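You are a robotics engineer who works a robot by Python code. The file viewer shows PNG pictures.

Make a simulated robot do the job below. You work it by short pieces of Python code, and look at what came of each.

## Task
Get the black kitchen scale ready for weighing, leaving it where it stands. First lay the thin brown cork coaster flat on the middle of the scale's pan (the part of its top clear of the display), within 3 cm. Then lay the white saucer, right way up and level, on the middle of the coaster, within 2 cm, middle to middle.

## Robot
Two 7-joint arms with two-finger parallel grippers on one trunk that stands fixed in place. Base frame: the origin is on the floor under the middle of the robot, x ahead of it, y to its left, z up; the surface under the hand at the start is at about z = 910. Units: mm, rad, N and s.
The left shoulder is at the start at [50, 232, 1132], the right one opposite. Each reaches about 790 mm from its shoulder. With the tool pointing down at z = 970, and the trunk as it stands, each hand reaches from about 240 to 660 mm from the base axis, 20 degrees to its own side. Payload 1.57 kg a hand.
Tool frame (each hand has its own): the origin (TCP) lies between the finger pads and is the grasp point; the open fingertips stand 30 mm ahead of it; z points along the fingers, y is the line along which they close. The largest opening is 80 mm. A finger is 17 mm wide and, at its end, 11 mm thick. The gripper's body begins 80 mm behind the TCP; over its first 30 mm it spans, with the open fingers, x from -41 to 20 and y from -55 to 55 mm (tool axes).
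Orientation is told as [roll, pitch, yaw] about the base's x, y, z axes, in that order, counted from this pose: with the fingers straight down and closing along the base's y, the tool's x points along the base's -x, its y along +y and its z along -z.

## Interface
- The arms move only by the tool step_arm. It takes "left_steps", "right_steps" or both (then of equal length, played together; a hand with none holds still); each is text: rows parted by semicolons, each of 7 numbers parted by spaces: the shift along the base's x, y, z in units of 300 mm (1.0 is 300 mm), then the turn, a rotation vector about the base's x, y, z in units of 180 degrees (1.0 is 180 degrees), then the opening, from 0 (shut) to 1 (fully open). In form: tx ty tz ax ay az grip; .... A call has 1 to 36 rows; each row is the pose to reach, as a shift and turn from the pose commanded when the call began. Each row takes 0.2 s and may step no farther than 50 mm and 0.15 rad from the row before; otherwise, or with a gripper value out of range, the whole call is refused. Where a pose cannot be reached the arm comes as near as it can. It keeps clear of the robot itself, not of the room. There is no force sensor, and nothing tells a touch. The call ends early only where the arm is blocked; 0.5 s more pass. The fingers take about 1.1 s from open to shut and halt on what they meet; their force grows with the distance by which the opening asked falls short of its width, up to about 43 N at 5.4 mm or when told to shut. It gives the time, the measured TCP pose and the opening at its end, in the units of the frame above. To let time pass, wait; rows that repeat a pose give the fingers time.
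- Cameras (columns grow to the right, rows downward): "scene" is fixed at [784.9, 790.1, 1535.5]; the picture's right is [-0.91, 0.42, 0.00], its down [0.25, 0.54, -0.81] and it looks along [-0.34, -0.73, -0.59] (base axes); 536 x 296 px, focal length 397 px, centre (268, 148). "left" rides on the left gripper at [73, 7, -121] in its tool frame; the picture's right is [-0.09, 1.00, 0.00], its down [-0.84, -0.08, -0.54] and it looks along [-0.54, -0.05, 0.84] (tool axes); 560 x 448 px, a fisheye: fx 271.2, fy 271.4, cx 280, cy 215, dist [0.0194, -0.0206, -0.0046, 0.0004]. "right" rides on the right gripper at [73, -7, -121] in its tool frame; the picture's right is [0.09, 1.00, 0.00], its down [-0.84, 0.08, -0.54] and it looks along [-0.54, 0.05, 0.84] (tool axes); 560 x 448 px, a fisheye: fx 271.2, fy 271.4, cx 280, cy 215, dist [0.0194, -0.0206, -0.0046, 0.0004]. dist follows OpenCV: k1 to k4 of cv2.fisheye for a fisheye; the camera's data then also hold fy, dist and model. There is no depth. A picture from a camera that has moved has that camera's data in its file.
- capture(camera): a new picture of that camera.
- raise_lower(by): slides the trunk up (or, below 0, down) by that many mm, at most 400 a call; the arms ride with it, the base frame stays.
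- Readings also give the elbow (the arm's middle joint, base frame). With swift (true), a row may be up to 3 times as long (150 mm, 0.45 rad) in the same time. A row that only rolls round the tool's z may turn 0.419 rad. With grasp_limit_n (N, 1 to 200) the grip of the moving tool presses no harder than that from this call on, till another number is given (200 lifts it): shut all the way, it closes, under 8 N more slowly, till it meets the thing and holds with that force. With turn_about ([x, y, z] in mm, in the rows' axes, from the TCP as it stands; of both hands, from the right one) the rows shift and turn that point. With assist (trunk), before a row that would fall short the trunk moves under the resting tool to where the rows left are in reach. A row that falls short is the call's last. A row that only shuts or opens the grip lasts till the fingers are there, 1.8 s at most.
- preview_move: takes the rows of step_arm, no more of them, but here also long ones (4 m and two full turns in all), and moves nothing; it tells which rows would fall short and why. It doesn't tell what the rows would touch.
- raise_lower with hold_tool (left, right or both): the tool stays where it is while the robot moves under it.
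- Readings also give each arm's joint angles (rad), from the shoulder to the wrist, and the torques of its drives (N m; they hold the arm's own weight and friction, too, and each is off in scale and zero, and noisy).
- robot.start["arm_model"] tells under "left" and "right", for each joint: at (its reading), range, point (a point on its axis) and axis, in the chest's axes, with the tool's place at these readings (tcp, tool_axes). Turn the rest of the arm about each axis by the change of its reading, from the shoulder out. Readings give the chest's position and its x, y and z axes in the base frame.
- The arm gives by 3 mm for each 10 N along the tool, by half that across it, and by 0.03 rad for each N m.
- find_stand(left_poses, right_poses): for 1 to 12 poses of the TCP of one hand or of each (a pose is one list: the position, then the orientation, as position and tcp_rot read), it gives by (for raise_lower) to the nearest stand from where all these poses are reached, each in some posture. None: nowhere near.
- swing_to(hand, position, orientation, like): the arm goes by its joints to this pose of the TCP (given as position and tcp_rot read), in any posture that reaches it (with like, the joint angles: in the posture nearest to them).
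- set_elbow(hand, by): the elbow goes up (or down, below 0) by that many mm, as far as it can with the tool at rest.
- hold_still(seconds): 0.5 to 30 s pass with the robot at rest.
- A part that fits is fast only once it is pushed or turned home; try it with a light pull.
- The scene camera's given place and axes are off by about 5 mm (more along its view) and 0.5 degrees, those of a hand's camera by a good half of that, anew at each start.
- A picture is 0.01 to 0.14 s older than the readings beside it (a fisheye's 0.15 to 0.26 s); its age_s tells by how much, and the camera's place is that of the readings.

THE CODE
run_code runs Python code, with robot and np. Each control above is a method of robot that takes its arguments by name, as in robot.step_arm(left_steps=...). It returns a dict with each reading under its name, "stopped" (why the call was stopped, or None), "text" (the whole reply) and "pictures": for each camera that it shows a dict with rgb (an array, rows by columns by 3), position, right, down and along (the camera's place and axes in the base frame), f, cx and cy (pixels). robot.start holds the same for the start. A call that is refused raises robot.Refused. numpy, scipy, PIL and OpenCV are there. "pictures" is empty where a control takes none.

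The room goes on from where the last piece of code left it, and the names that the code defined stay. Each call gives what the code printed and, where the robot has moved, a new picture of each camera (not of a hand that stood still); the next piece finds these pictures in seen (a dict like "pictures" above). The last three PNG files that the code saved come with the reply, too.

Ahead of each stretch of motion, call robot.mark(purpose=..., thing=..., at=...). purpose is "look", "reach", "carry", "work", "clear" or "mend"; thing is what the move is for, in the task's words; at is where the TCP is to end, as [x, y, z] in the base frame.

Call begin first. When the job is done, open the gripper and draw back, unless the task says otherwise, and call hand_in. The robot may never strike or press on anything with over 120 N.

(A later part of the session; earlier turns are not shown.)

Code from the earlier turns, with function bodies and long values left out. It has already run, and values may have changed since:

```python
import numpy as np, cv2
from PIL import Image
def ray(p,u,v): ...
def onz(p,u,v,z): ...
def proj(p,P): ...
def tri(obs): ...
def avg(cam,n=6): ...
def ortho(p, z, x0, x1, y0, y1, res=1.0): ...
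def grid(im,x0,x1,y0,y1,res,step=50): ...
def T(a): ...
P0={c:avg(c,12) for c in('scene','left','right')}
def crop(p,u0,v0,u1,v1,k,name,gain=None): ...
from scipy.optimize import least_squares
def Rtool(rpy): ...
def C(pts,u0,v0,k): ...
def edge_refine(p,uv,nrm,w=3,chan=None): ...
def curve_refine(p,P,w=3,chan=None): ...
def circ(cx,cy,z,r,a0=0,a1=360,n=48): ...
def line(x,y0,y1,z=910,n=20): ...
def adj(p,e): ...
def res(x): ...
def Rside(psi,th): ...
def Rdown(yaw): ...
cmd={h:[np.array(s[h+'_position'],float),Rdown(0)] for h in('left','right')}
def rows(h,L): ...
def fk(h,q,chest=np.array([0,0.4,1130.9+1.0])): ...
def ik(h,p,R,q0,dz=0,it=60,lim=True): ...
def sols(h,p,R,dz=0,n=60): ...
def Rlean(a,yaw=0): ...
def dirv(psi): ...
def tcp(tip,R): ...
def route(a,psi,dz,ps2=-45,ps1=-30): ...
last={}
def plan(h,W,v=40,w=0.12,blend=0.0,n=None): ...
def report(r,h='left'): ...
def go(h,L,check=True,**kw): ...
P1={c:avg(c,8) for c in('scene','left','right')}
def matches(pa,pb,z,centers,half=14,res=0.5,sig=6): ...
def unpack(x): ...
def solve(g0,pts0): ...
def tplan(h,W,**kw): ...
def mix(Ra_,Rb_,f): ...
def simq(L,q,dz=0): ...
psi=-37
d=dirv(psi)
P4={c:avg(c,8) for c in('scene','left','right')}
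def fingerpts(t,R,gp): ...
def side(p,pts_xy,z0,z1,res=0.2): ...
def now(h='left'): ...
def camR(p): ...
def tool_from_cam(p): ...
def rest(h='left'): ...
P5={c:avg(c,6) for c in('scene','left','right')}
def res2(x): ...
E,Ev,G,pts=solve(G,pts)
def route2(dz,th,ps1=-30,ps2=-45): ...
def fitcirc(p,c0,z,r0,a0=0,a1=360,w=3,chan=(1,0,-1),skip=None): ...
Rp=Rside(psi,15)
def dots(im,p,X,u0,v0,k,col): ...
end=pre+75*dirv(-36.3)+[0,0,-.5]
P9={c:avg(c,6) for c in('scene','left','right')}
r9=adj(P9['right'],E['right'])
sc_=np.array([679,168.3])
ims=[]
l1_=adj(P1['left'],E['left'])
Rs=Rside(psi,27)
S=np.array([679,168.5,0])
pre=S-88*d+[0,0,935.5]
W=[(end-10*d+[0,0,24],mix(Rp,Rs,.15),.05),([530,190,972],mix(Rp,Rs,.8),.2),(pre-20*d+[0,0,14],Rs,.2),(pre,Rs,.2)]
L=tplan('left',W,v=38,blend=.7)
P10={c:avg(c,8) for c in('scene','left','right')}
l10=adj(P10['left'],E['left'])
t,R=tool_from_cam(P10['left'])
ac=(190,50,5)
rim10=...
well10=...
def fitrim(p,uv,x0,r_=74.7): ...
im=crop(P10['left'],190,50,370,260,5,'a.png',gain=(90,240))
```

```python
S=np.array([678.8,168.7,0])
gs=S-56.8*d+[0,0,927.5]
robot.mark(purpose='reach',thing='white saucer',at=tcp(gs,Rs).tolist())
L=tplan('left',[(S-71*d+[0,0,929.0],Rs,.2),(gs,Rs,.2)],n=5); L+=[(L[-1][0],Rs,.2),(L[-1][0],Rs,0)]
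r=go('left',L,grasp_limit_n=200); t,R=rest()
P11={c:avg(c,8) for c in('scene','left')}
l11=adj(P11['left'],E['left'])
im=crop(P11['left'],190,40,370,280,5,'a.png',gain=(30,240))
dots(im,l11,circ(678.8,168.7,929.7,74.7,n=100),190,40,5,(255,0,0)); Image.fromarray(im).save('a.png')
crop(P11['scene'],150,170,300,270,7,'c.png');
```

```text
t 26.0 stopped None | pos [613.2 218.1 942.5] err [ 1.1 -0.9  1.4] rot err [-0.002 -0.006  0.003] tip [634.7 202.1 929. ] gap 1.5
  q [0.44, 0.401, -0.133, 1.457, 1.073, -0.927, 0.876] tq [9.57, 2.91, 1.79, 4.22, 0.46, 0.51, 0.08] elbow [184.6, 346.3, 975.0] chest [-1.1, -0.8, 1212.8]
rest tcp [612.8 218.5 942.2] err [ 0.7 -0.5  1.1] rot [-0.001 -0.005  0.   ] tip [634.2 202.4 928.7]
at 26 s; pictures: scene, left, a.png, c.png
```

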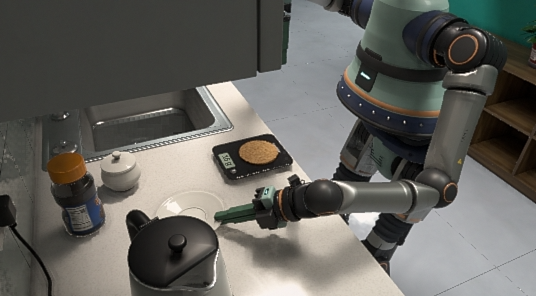

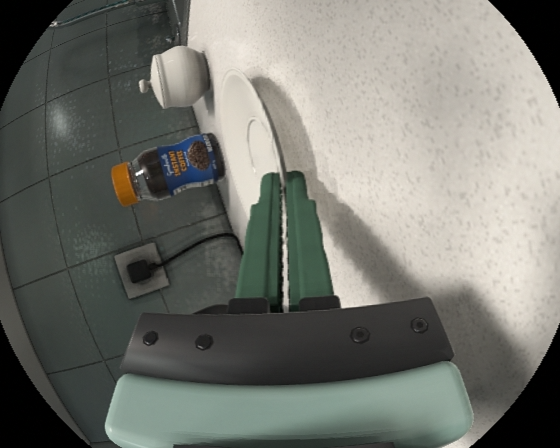

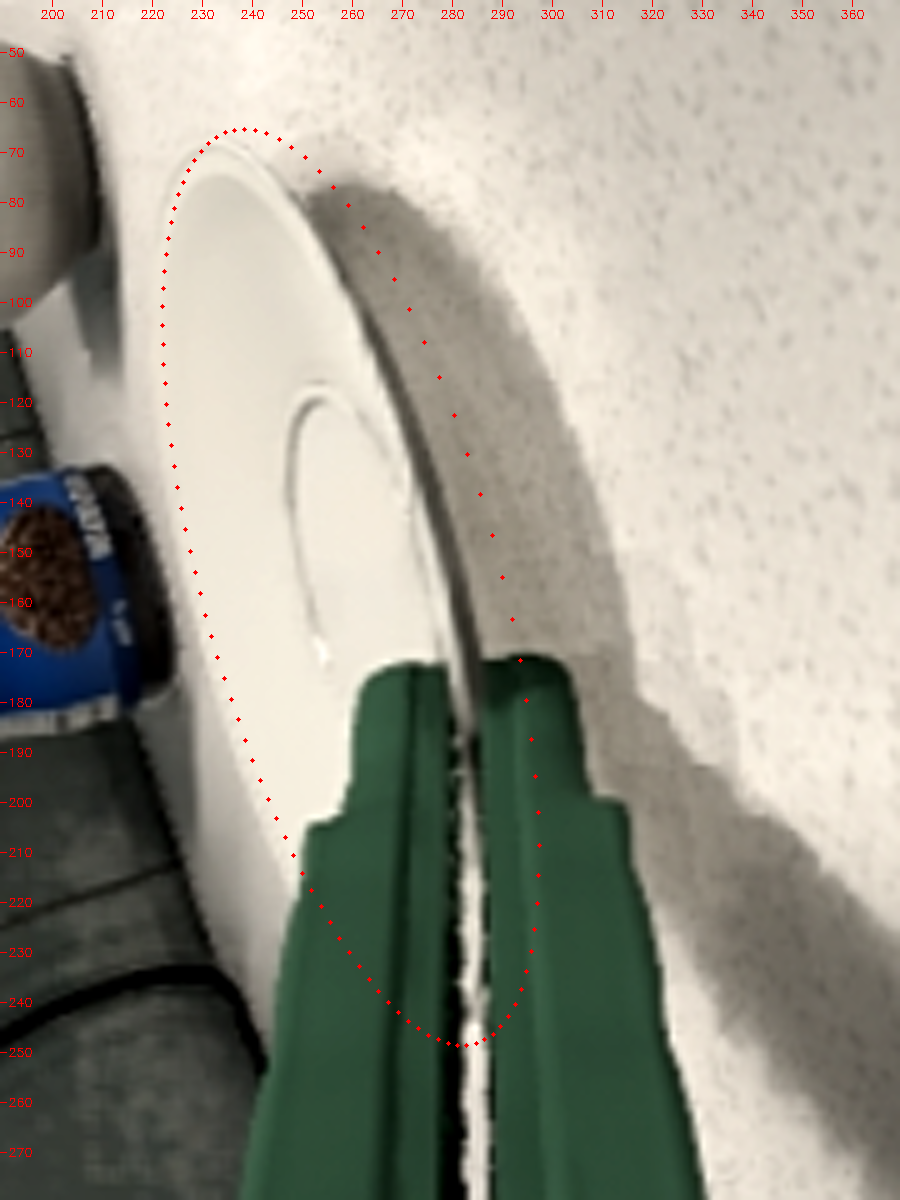

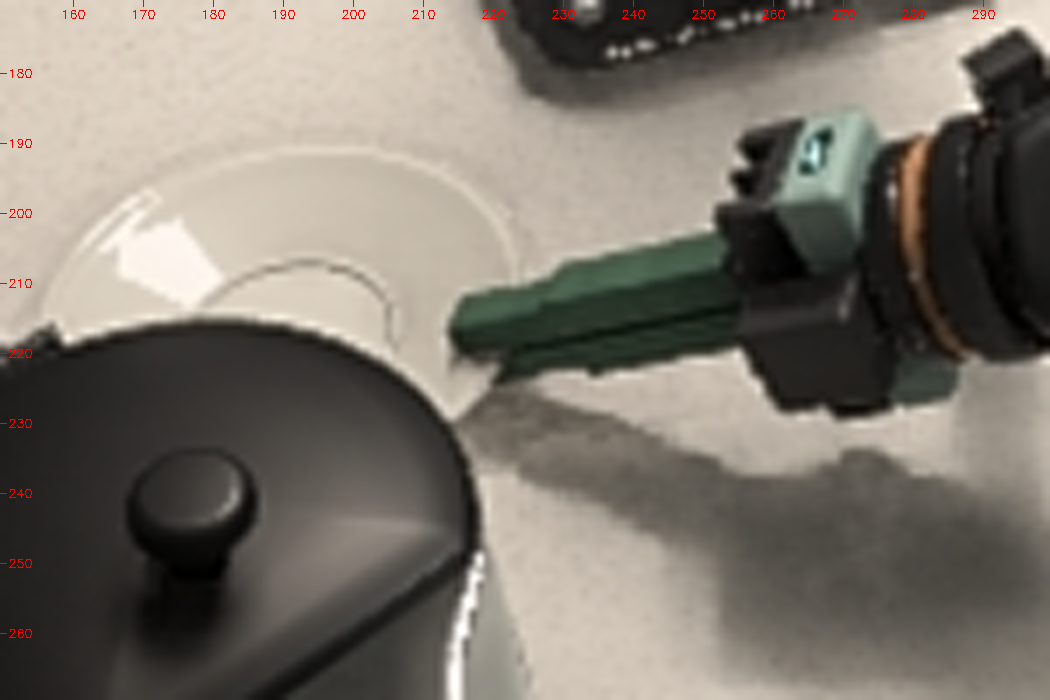

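```python
up=gs+[-5,-2,26]
robot.mark(purpose='carry',thing='white saucer',at=tcp(up,Rs).tolist())
r=go('left',tplan('left',[(up,Rs,0)],n=4)); t,R=rest()
P12={c:avg(c,8) for c in('scene','left','right')}
crop(P12['left'],190,40,370,280,5,'a.png',gain=(30,240)); crop(P12['scene'],140,165,290,265,7,'c.png');
```

```text
t 27.1 stopped None | pos [608.4 218.2 967.5] err [1.3 1.2 0.4] rot err [ 0.002 -0.001  0.003] tip [629.8 202.2 953.9] gap 5.2
  q [0.454, 0.421, -0.129, 1.532, 1.042, -0.981, 0.963] tq [10.38, 3.22, 1.91, 4.42, 0.57, 0.69, 0.1] elbow [186.2, 351.4, 977.2] chest [-1.0, -0.8, 1212.8]
rest tcp [608.1 218.5 968.1] err [1.  1.5 1. ] rot [ 0.002 -0.001  0.003] tip [629.5 202.5 954.5]
at 27 s; pictures: scene, left, a.png, c.png
```

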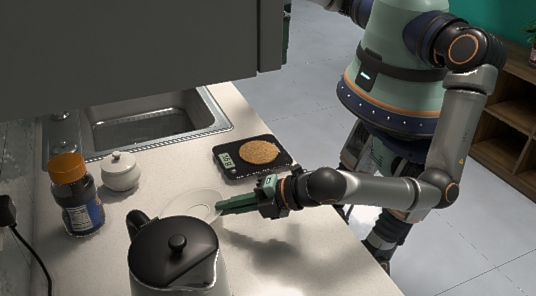

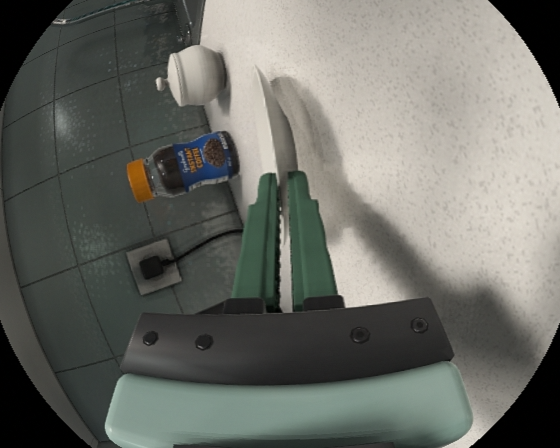

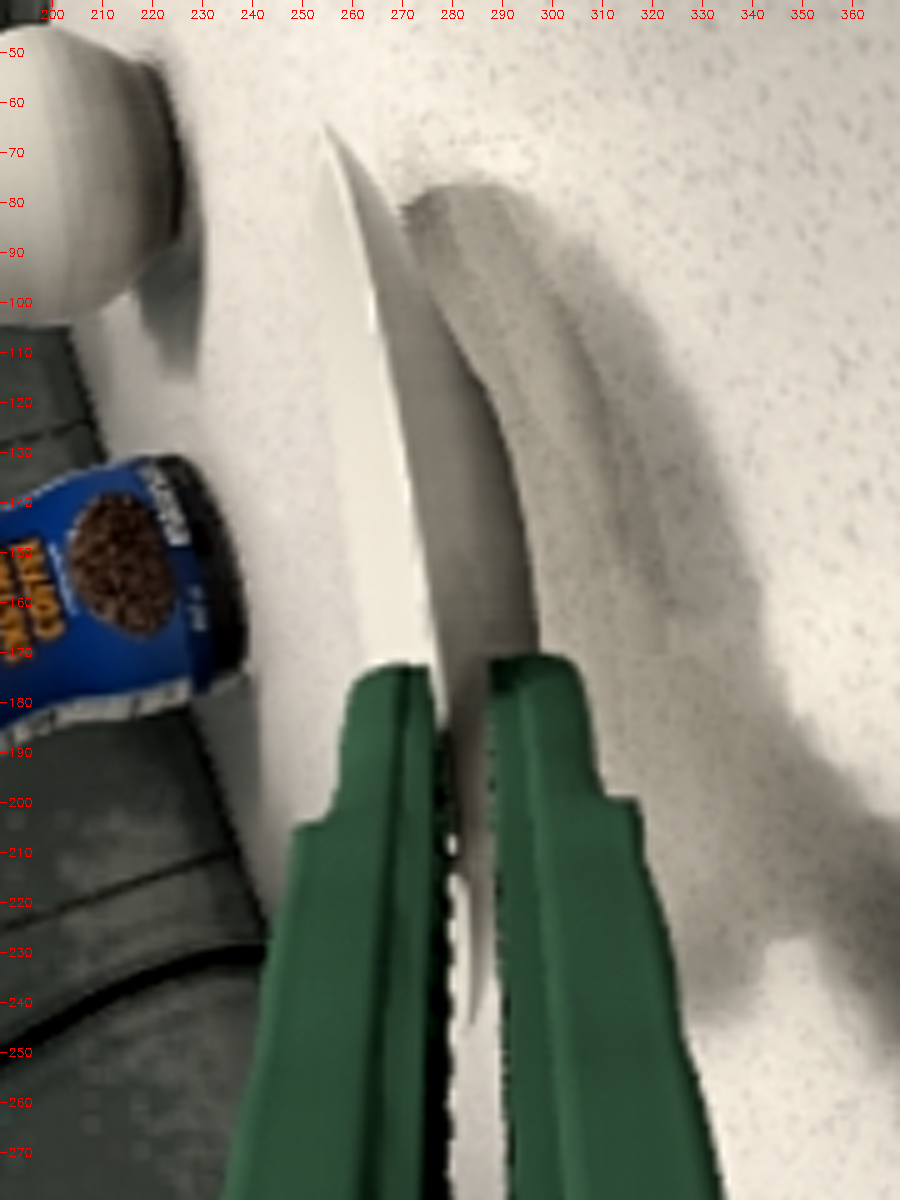

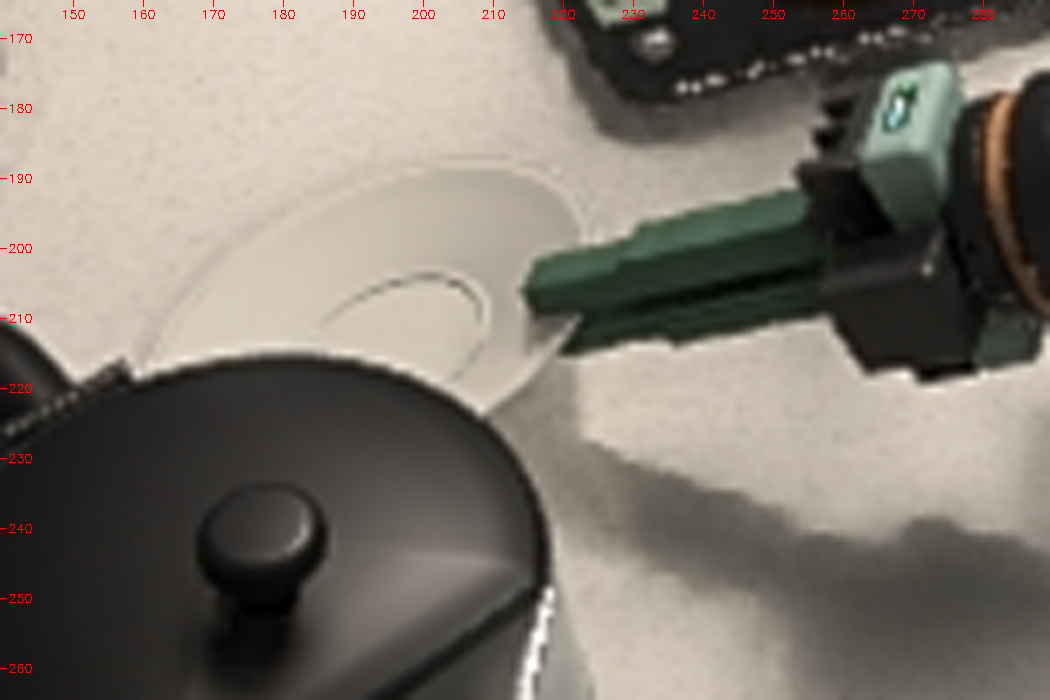

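```python
def circ3(c,n,r_,N=2000):
    n=n/np.linalg.norm(n); a=np.cross(n,[0,1,0]); a/=np.linalg.norm(a); b=np.cross(n,a); t=np.linspace(0,2*np.pi,N,endpoint=False)
    return c+r_*(np.cos(t)[:,None]*a+np.sin(t)[:,None]*b)
def cdist(p,X,uv):
    dn=proj(p,X); i=np.linalg.norm(dn[None]-uv[:,None],axis=2).argmin(1); tg=dn[(i+1)%len(dn)]-dn[i-1]; tg/=np.linalg.norm(tg,axis=1,keepdims=True)+1e-9
    e=uv-dn[i]; return e[:,0]*tg[:,1]-e[:,1]*tg[:,0]
def fit3(obs_,x0):
    def f(x):
        n=np.array([x[3],x[4],1]); n/=np.linalg.norm(n); o=[]
        for p,kind,uv,w in obs_:
            X=circ3(x[:3],n,74.7) if kind=='rim' else circ3(x[:3]-13.3*n,n,32.5)
            o+=list(w*cdist(p,X,uv))
        return np.array(o)
    so=least_squares(f,x0,x_scale=[1,1,1,.01,.01]); n=np.array([*so.x[3:],1]); n/=np.linalg.norm(n)
    print('centre',so.x[:3].round(1),'normal',n.round(3),'tilt',np.degrees(np.arccos(n[2])).round(1),'rms',np.sqrt(np.mean(so.fun**2)).round(2)); return so.x[:3],n
prof=np.array([[0,0],[28,0],[34,1.5],[40,3.5],[47,6],[55,9],[65,13.3],[74,18.3]])
def lowest(c,n): return min((circ3(c+(h-19.7)*n,n,r_,200)[:,2].min(),r_) for r_,h in prof[1:])
def intool(c,n,t,R):
    X=(circ3(c,n,74.7)-t)@R; i=X[:,2].argmin(); print('in tool: centre',((c-t)@R).round(1),'normal',(n@R).round(3),'nearest rim point',X[i].round(1))
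l12=adj(P12['left'],E['left']); s12=adj(P12['scene'],E['scene']); t,R=tool_from_cam(P12['left'])
ac=(190,40,5); cc_=(140,165,7)
ob=[(l12,'rim',C([(326,122),(352,190),(376,300),(398,420),(418,540),(435,660),(445,725),(472,1025),(316,220),(325,350),(343,520),(362,655)],*ac),1),
    (s12,'rim',C([(140,360),(175,300),(240,235),(330,185),(420,160),(500,157),(555,178),(585,220),(578,320),(540,375),(490,412)],*cc_),.7),
    (s12,'well',C([(335,315),(375,287),(430,274),(470,285),(487,315),(475,355)],*cc_),.7)]
c12,n12=fit3(ob,[675,168,938,.25,-.19]); print('lowest',lowest(c12,n12)); intool(c12,n12,t,R)
t11,R11=tool_from_cam(P11['left'])
ob=[(l11,'rim',C([(222,138),(185,160),(165,210),(163,350),(178,500),(205,670),(245,815),(270,162),(320,235),(365,320),(410,460),(445,600),(465,720)],*ac),1),
    (l11,'well',C([(320,396),(297,420),(290,490),(298,570),(325,655),(365,425),(398,490)],*ac),1),
    (adj(P11['scene'],E['scene']),'rim',C([(42,305),(80,235),(150,185),(250,152),(350,146),(440,168),(500,215),(517,265),(495,385),(460,420)],150,170,7),.7)]
c11,n11=fit3(ob,[680,168,932,.05,-.04]); print('lowest',lowest(c11,n11)); intool(c11,n11,t11,R11)
im=crop(P12['left'],190,40,370,280,5,'a.png',gain=(30,240)); dots(im,l12,circ3(c12,n12,74.7,100),190,40,5,(255,0,0))
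for r_,h in prof[[1,4]]: dots(im,l12,circ3(c12+(h-19.7)*n12,n12,r_,60),190,40,5,(0,0,255))
Image.fromarray(im).save('a.png'); crop(P12['right'],260,150,440,320,6,'b.png');
```

```text
centre [675.1 169.3 942.3] normal [ 0.234 -0.178  0.956] tilt 17.1 rms 0.45
lowest (np.float64(914.8883500940021), np.float64(34.0))
in tool: centre [ -0.7 -14.8  85.8] normal [ 0.    -0.985 -0.172] nearest rim point [-0.8 -1.9 12.2]
centre [680.3 168.5 934.1] normal [ 0.016 -0.045  0.999] tilt 2.7 rms 0.57
lowest (np.float64(913.0699640213667), np.float64(28.0))
in tool: centre [ -0.6 -30.5  78.7] normal [ 0.023 -0.91  -0.414] nearest rim point [-1.5  0.4 10.7]
at 27 s; pictures: a.png, b.png
```

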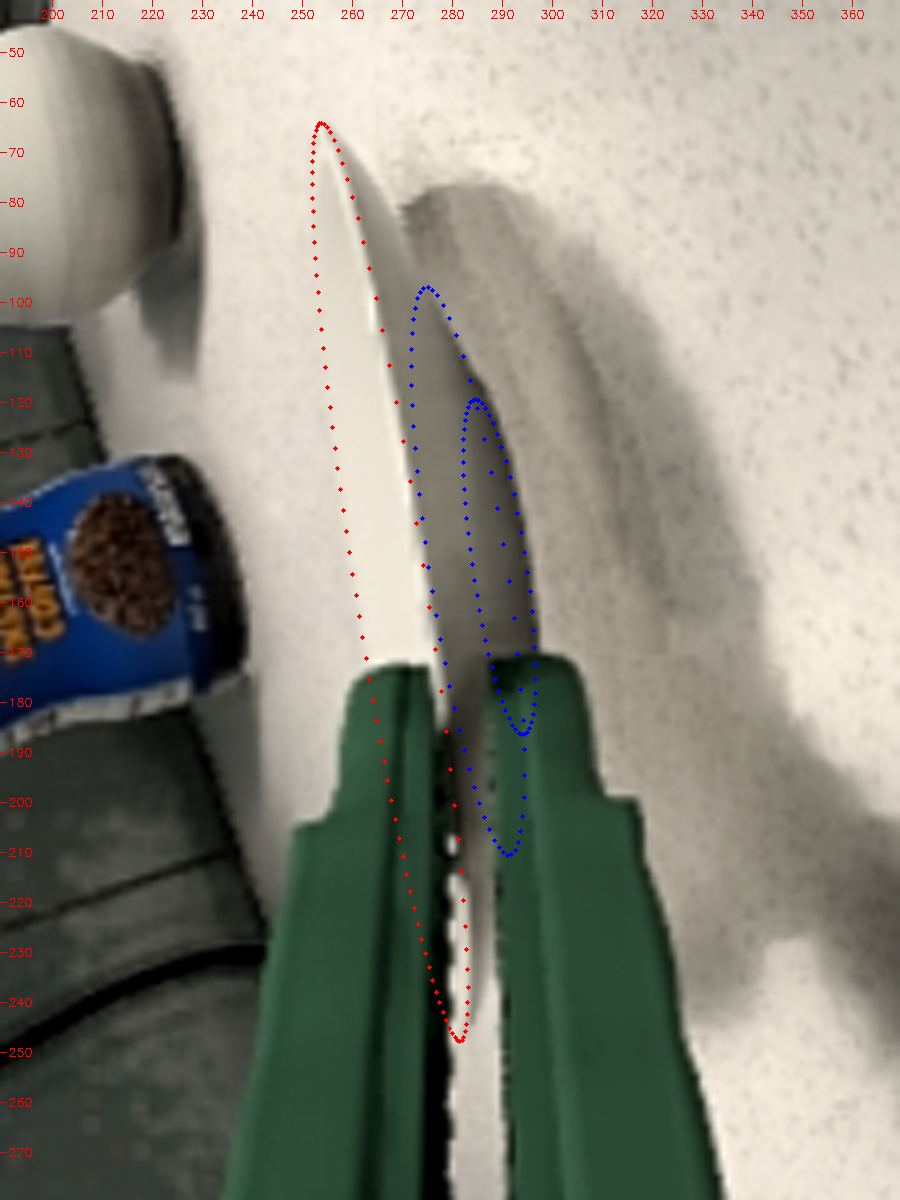

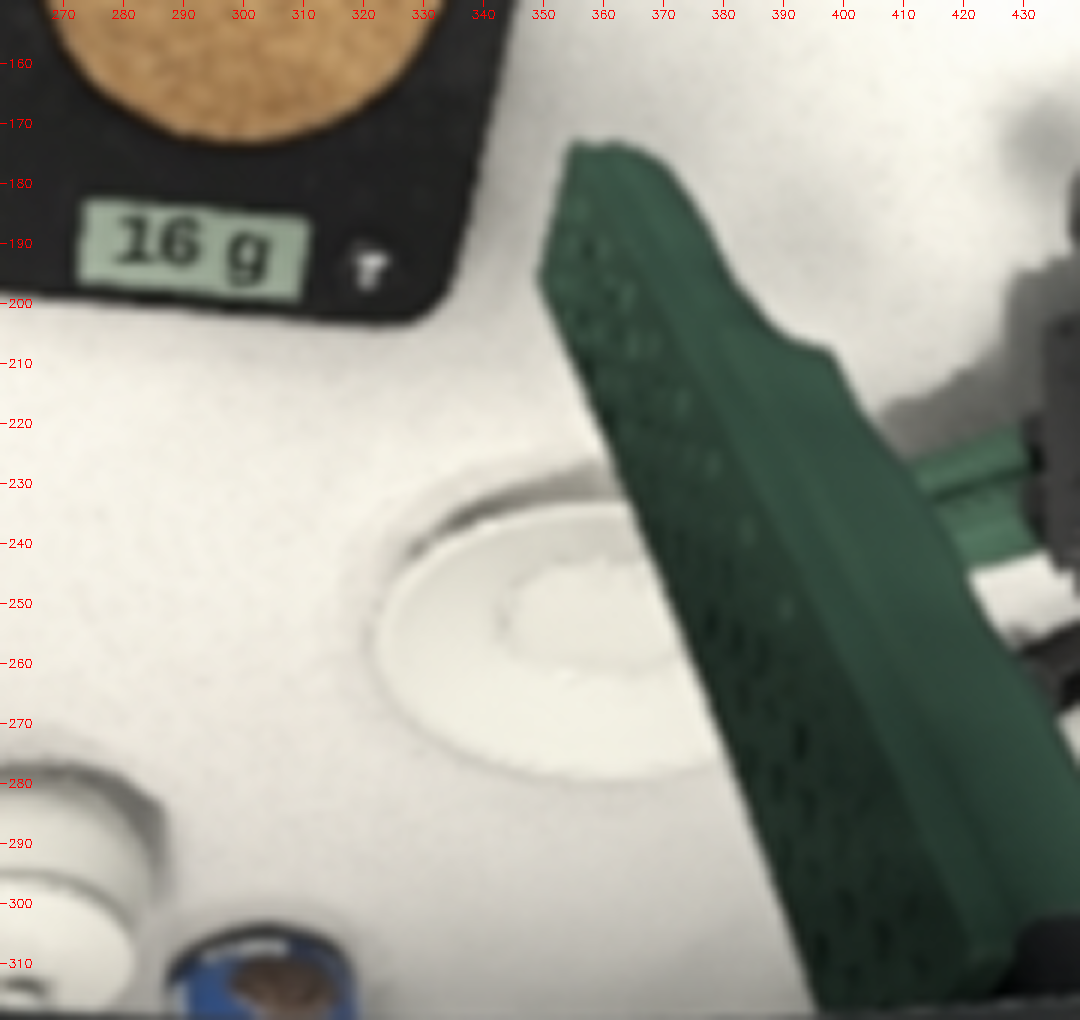

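```python
r=robot.hold_still(seconds=0.8); report(r); print(r['text'])
P13={c:avg(c,6) for c in('scene','left')}
print(np.abs(P13['left']['rgb'].astype(float)-P12['left']['rgb']).mean())
a=crop(P12['left'],230,50,340,260,5,'a.png',gain=(30,240)); b=crop(P13['left'],230,50,340,260,5,'a.png',gain=(30,240))
Image.fromarray(np.hstack([a,b])).save('a.png')
```

```text
t 27.9 stopped None | pos [607.2 215.8 965.8] err [ 0.1 -1.2 -1.3] rot err [0.001 0.001 0.003] tip [628.6 199.8 952.1] gap 1.5
  q [0.452, 0.421, -0.129, 1.531, 1.042, -0.981, 0.962] tq [12.01, 3.38, 2.08, 5.17, 0.59, 0.88, 0.16] elbow [185.0, 349.8, 975.8] chest [-0.8, -0.8, 1212.8]
clock: 27.9
left_position: [607.2, 215.8, 965.8]
left_tcp_rot: [-1.098, 0.0, 0.928]
left_finger_gap: 1.5
left_joint angles: [0.452, 0.421, -0.129, 1.531, 1.042, -0.981, 0.962]
left_joint torques: [12.01, 3.38, 2.08, 5.17, 0.59, 0.88, 0.16]
left_elbow: [185.0, 349.8, 975.8]
right_position: [411.4, -9.5, 1202.3]
right_tcp_rot: [0.0, 0.0, 0.001]
right_finger_gap: 79.9
right_joint angles: [1.854, 0.157, -1.257, 1.398, -1.339, 1.962, -1.808]
right_joint torques: [14.02, 1.39, 5.09, -1.72, -0.05, 0.03, 0.02]
right_elbow: [327.9, -256.2, 1296.9]
trunk travel left (down, up): [-380.0, 63.0]
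chest position: [-0.8, -0.8, 1212.8]
chest axes: [[1.0, 0.0, -0.0003], [0.0, 1.0, 0.0], [0.0003, 0.0, 1.0]]
4.152685214710885
at 28 s; pictures: scene, left, a.png
```

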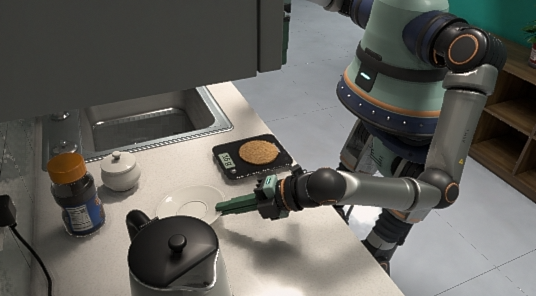

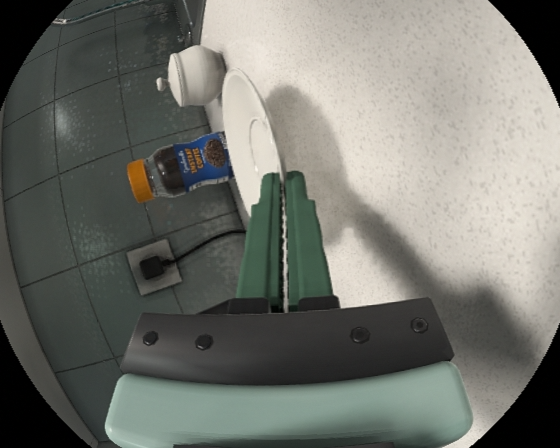

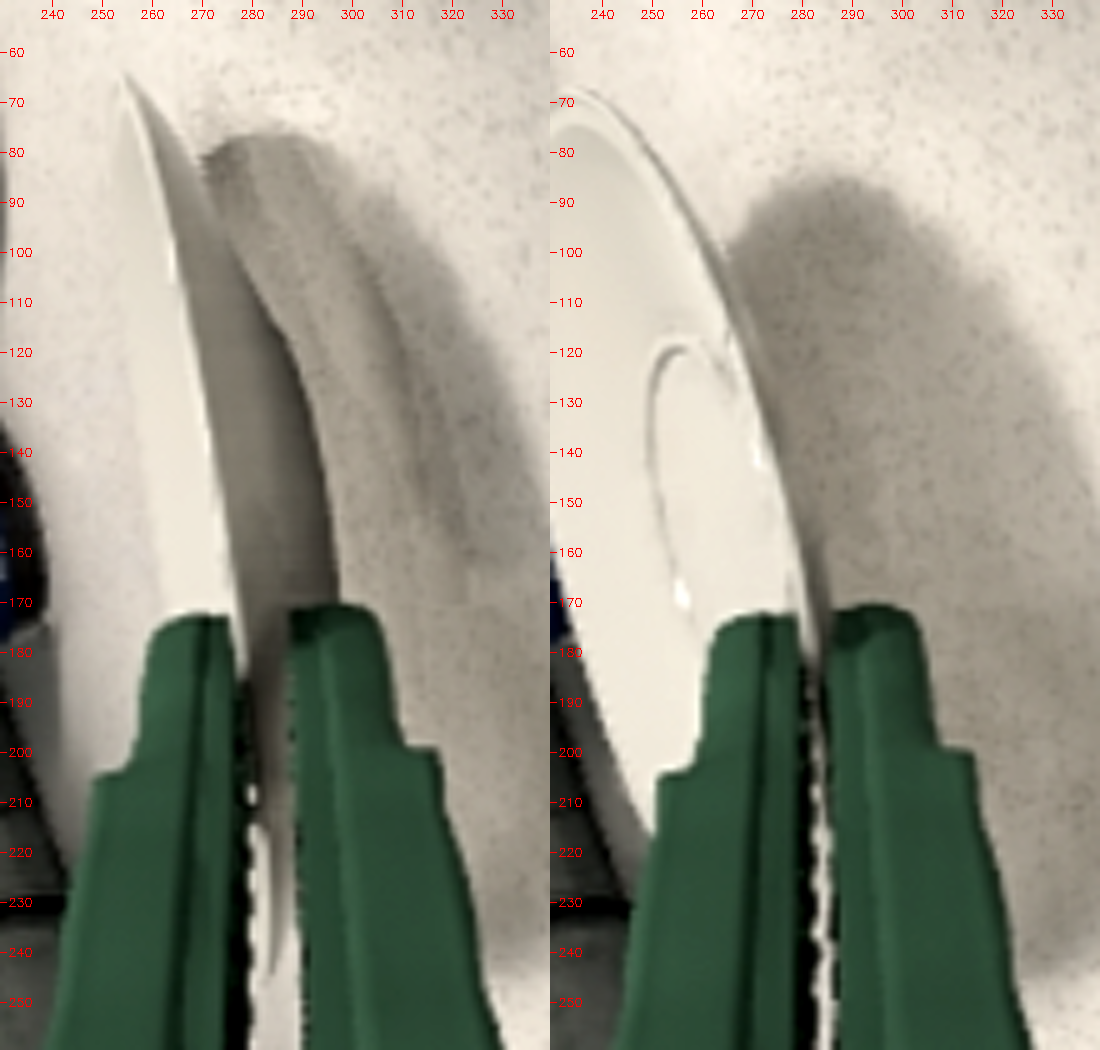

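```python
robot.mark(purpose='mend',thing='white saucer',at=cmd['left'][0].tolist())
ims=[crop(P13['left'],210,50,310,240,4,'a.png',gain=(30,240))]
for i in range(3):
    r=robot.hold_still(seconds=0.5); print(r['clock'],r['left_finger_gap'],r['left_position'],r['left_joint torques'])
    p=robot.capture(camera='left')['pictures']['left']; ims.append(crop(p,210,50,310,240,4,'a.png',gain=(30,240)))
report(r)
Image.fromarray(np.hstack(ims)).save('a.png')
P14={c:avg(c,6) for c in('scene','left','right')}
crop(P14['left'],190,40,370,280,5,'b.png',gain=(30,240)); crop(P14['scene'],140,165,290,265,7,'c.png');
```

```text
28.4 1.5 [607.3, 215.8, 966.3] [11.83, 3.81, 2.37, 5.11, 0.67, 0.97, 0.12]
28.9 1.5 [607.9, 217.4, 966.2] [11.56, 3.51, 2.26, 5.05, 0.69, 0.97, 0.12]
29.4 1.5 [607.9, 217.4, 966.2] [11.44, 3.28, 2.23, 5.06, 0.69, 0.97, 0.1]
t 29.4 stopped None | pos [607.9 217.4 966.2] err [ 0.8  0.4 -0.9] rot err [0.002 0.004 0.005] tip [629.3 201.4 952.5] gap 1.5
  q [0.454, 0.421, -0.131, 1.531, 1.04, -0.983, 0.963] tq [11.44, 3.28, 2.23, 5.06, 0.69, 0.97, 0.1] elbow [185.7, 349.3, 980.3] chest [-0.8, -0.8, 1212.8]
at 29 s; pictures: scene, a.png, b.png, c.png
```

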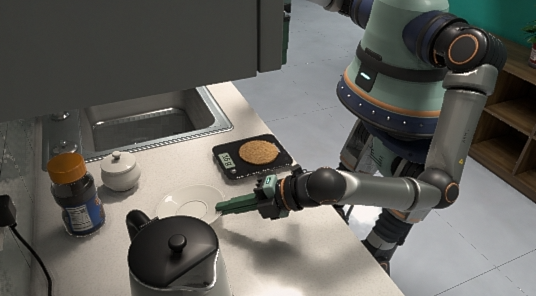

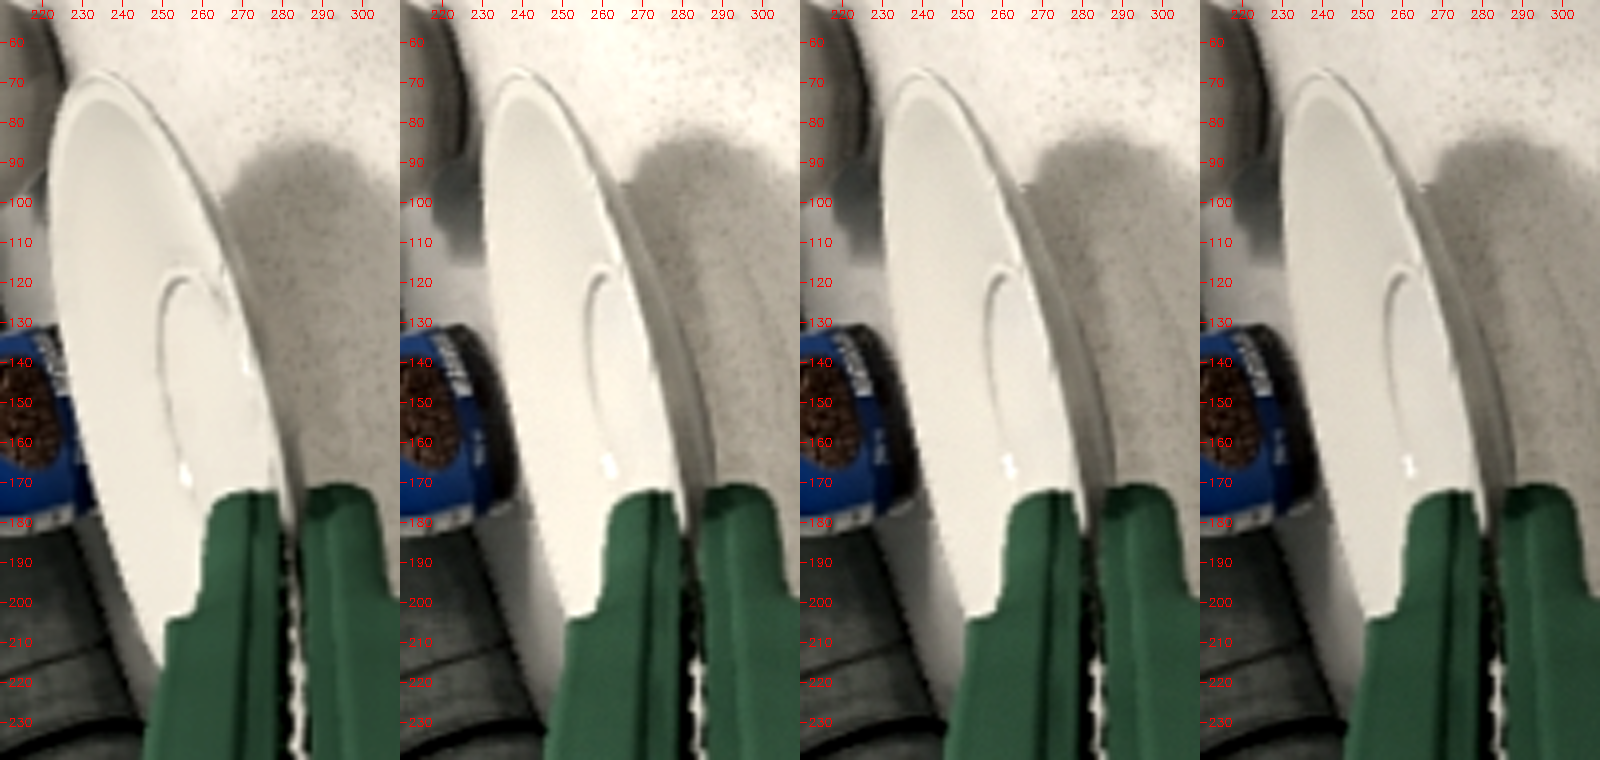

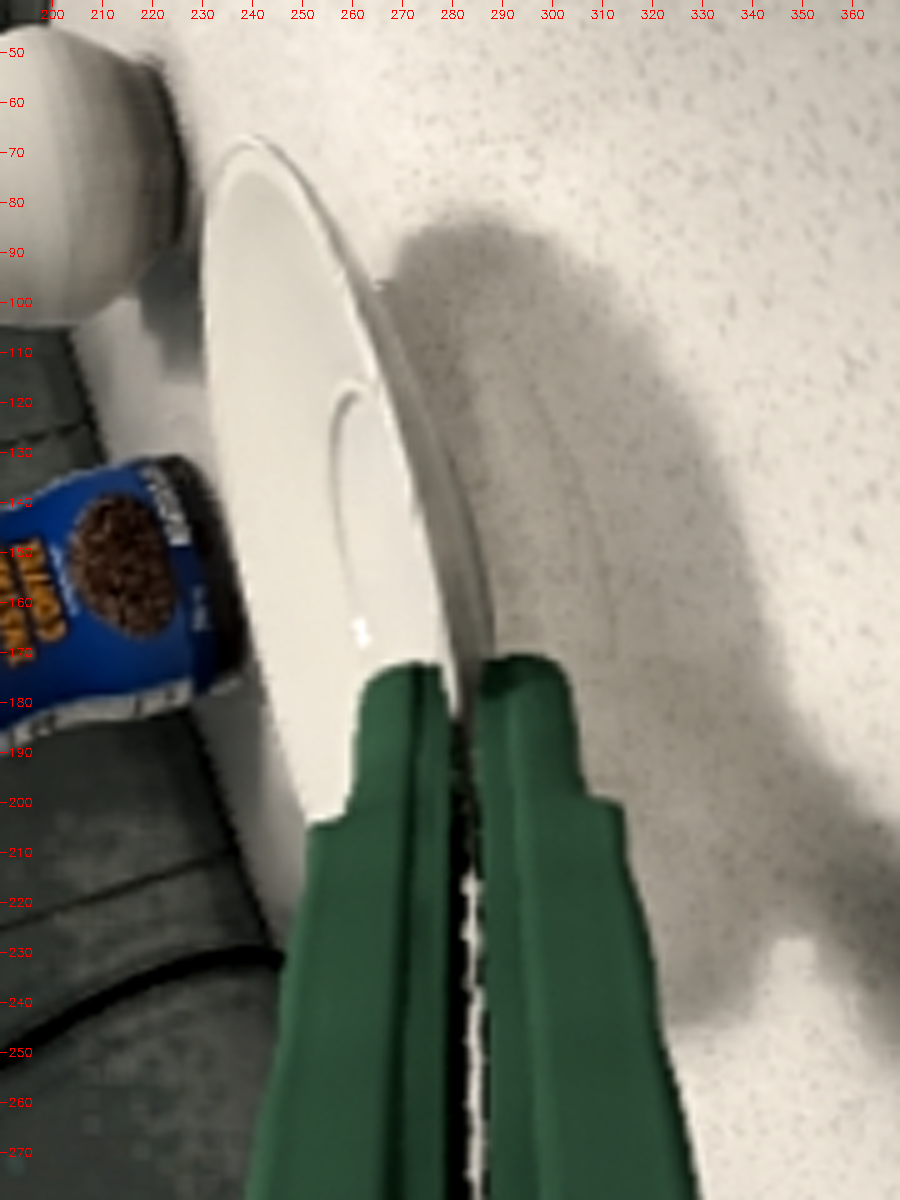

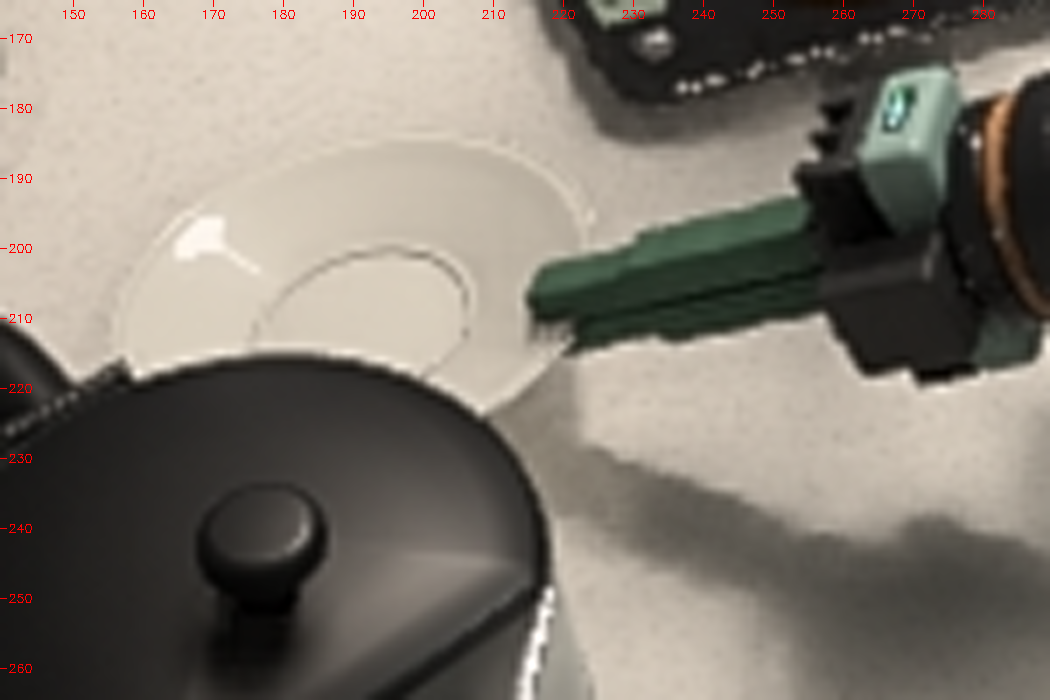

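```python
l14=adj(P14['left'],E['left']); s14=adj(P14['scene'],E['scene']); t14,R14=tool_from_cam(P14['left'])
ob=[(l14,'rim',C([(250,137),(218,165),(203,240),(204,350),(217,480),(244,630),(275,750),(295,810),(290,165),(335,255),(375,370),(412,500),(440,620),(457,715)],*ac),1),
    (l14,'well',C([(355,391),(336,415),(333,480),(342,560),(360,630),(378,402)],*ac),1),
    (s14,'rim',C([(112,320),(130,265),(185,210),(270,165),(360,140),(450,134),(530,152),(580,190),(594,235),(572,335),(535,380),(490,412)],*cc_),.5),
    (s14,'well',C([(255,340),(275,298),(325,262),(390,247),(445,260),(468,295),(458,340),(425,375)],*cc_),.5)]
c14,n14=fit3(ob,[675,168,952,.1,-.08]); print('lowest',lowest(c14,n14)); intool(c14,n14,t14,R14)
print('left only'); cL,nL=fit3(ob[:2],[675,168,952,.1,-.08]); intool(cL,nL,t14,R14)
c_t=(c14-t14)@R14; n_t=n14@R14
th_level=np.degrees(np.arctan2(-n_t[2],-n_t[1])); print('level pitch',th_level)
Rl=Rside(psi,th_level+0.5)
q0=np.array(last['left_joint angles'])
def swing_sim(q0,q1,dz):
    for f in np.linspace(0,1,11):
        P_,R_,pts,_=fk('left',q0+(q1-q0)*f,np.array([0,.4,1131.9+dz])); c=P_+R_@c_t; n=R_@n_t
        print(round(f,1),'saucer',c.round(0),'tilt',np.degrees(np.arccos(n[2])).round(1),'low',round(lowest(c,n)[0]),'tcp',P_.round(0),'elbow',pts[3].round(0))
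goal_c=np.array([459.3,22.5,934+19.7+25])
pg=goal_c-Rl@c_t; print(pg)
q=q0
for f in np.linspace(0,1,15): q,e,_=ik('left',t14+(pg-t14)*f,mix(R14,Rl,f),q,81)
print(q,e); swing_sim(q0,q,81)
```

```text
centre [676.9 167.5 952.7] normal [ 0.094 -0.082  0.992] tilt 7.1 rms 0.42
lowest (np.float64(929.6980715412134), np.float64(28.0))
in tool: centre [ -1.1 -26.2  81.9] normal [ 0.008 -0.939 -0.344] nearest rim point [-1.3 -0.5 11.7]
left only
centre [673.6 169.4 954. ] normal [ 0.097 -0.083  0.992] tilt 7.3 rms 0.52
in tool: centre [ -0.7 -25.6  78. ] normal [ 0.007 -0.94  -0.34 ] nearest rim point [-0.9 -0.2  7.7]
level pitch 20.093150761542155
[390.062  73.266 982.978]
[-0.25   0.208 -0.279  2.413  0.435 -0.929  1.306] 1.275992049202134e-05
0.0 saucer [676. 168. 953.] tilt 7.2 low 930 tcp [608. 218. 967.] elbow [186. 351. 979.]
0.1 saucer [655. 145. 939.] tilt 8.0 low 916 tcp [588. 196. 954.] elbow [170. 344. 968.]
0.2 saucer [633. 124. 929.] tilt 8.6 low 905 tcp [567. 175. 945.] elbow [153. 338. 958.]
0.3 saucer [611. 104. 923.] tilt 8.7 low 899 tcp [545. 156. 939.] elbow [136. 332. 949.]
0.4 saucer [588.  85. 920.] tilt 8.5 low 897 tcp [522. 138. 936.] elbow [117. 326. 941.]
0.5 saucer [565.  68. 921.] tilt 7.9 low 898 tcp [499. 122. 936.] elbow [ 98. 320. 935.]
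0.6 saucer [542.  54. 926.] tilt 7.0 low 903 tcp [476. 107. 939.] elbow [ 79. 314. 930.]
0.7 saucer [520.  41. 935.] tilt 5.8 low 912 tcp [453.  95. 946.] elbow [ 58. 307. 927.]
0.8 saucer [498.  32. 946.] tilt 4.4 low 925 tcp [431.  85. 956.] elbow [ 38. 301. 926.]
0.9 saucer [478.  26. 961.] tilt 2.6 low 940 tcp [410.  78. 968.] elbow [ 18. 294. 926.]
1.0 saucer [459.  22. 979.] tilt 0.7 low 959 tcp [390.  73. 983.] elbow [ -3. 288. 928.]
at 29 s; pictures: none, as the robot has not moved
```

```python
ps2=-42; d2=dirv(ps2); Rput=Rside(ps2,20.4); Rlev=Rside(psi,20.4)
c_t=np.array([-1.0,-26.1,81.3])
ctr=np.array([459.5,22.3,0])
put=ctr-Rput@c_t; put[2]=956.4; put_tip=put+30*Rput[:,2]; print(put,put_tip)
W=[(up+[-8,-5,20],Rlev,0),(put_tip+[12,8,27],Rput,0),(put_tip+[0,0,12],Rput,0)]
L=tplan('left',W,v=32,w=.035,blend=.8)
L=L+[(put+[0,0,6],Rput,0),(put+[0,0,2],Rput,0),(put,Rput,0)]
for p,R,g in L:
    c=p+R@c_t; n=R@n_t; print(p.round(0),c.round(0),'tilt',np.degrees(np.arccos(n[2])).round(1),'low',round(lowest(c,n)[0]))
simq(L[::3]+[L[-1]],last['left_joint angles'],81)
out=[(put-30*Rput[:,2],Rput,.13),(put-45*Rput[:,2]+[-10,70,25],Rput,.6)]
print(robot.preview_move(left_steps=rows('left',L+out))['text'])
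```

```text
[395.442  78.633 956.4  ] [416.338  59.818 945.943]
[606. 216. 969.] [674. 166. 957.] tilt 6.1 low 934
[604. 215. 974.] [672. 165. 964.] tilt 4.4 low 942
[601. 214. 978.] [669. 164. 971.] tilt 2.5 low 950
[594. 210. 982.] [663. 160. 978.] tilt 1.0 low 958
[576. 198. 984.] [644. 147. 980.] tilt 0.6 low 960
[550. 181. 984.] [618. 129. 980.] tilt 0.6 low 960
[525. 164. 984.] [592. 112. 980.] tilt 0.6 low 960
[499. 148. 984.] [566.  94. 980.] tilt 0.6 low 960
[474. 131. 984.] [540.  76. 980.] tilt 0.6 low 960
[449. 114. 984.] [514.  59. 980.] tilt 0.6 low 960
[423.  97. 983.] [488.  41. 979.] tilt 0.6 low 959
[404.  84. 978.] [468.  28. 974.] tilt 0.6 low 954
[395.  79. 968.] [460.  22. 965.] tilt 0.6 low 945
[395.  79. 962.] [460.  22. 959.] tilt 0.6 low 939
[395.  79. 958.] [460.  22. 955.] tilt 0.6 low 935
[395.  79. 956.] [460.  22. 953.] tilt 0.6 low 933
[627. 200. 956.] low 946 [ 0.44  0.42 -0.12  1.54  1.05 -0.97  0.95] 0.0 [183. 350. 977.]
[617. 193. 972.] low 961 [ 0.37  0.41 -0.08  1.62  1.1  -0.92  0.92] 0.0 [167. 348. 968.]
[547. 147. 973.] low 963 [ 0.16  0.4  -0.1   1.93  0.97 -0.91  1.08] 0.0 [114. 345. 948.]
[470.  96. 973.] low 963 [-0.05  0.35 -0.15  2.21  0.79 -0.92  1.2 ] 0.0 [ 57. 330. 934.]
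[416.  60. 958.] low 948 [-0.23  0.29 -0.24  2.34  0.64 -0.88  1.19] 0.0 [  6. 312. 932.]
[416.  60. 946.] low 936 [-0.24  0.29 -0.24  2.31  0.65 -0.83  1.17] 0.0 [  1. 313. 933.]
[416.  60. 946.] low 936 [-0.24  0.29 -0.24  2.31  0.65 -0.83  1.17] 0.0 [  1. 313. 933.]
every row is in reach
at 29 s; pictures: scene
```

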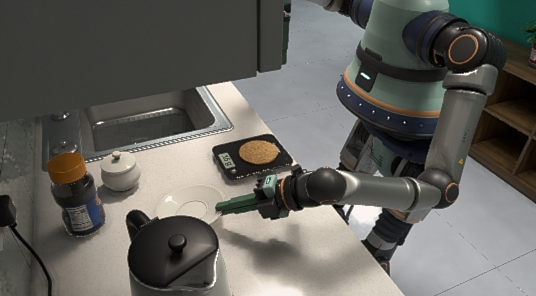

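```python
robot.mark(purpose='carry',thing='white saucer',at=put.tolist())
r=go('left',L); t,R=rest()
P15={c:avg(c,6) for c in('scene','left','right')}
crop(P15['left'],190,40,370,280,5,'a.png'); crop(P15['scene'],200,110,340,200,8,'c.png')
r15=adj(P15['right'],E['right'])
Image.fromarray(np.hstack([grid(ortho(r15,z,340,600,-90,140,0.35),340,600,-90,140,0.35,20) for z in(930,953.5)])).save('b.png')
```

```text
t 33.0 stopped None | pos [396.2  79.3 958. ] err [0.8 0.7 1.6] rot err [-0.007 -0.006  0.001] tip [417.2  60.4 947.8] gap 1.4
  q [-0.244, 0.283, -0.229, 2.311, 0.667, -0.838, 1.15] tq [1.4, 1.62, -0.31, 3.38, 0.27, 0.31, 0.11] elbow [0.1, 309.5, 930.3] chest [-1.2, -0.8, 1212.9]
rest tcp [397.8  79.8 959.1] err [2.4 1.2 2.7] rot [-0.006 -0.006 -0.002] tip [418.7  60.9 948.9]
at 33 s; pictures: scene, left, a.png, c.png, b.png
```

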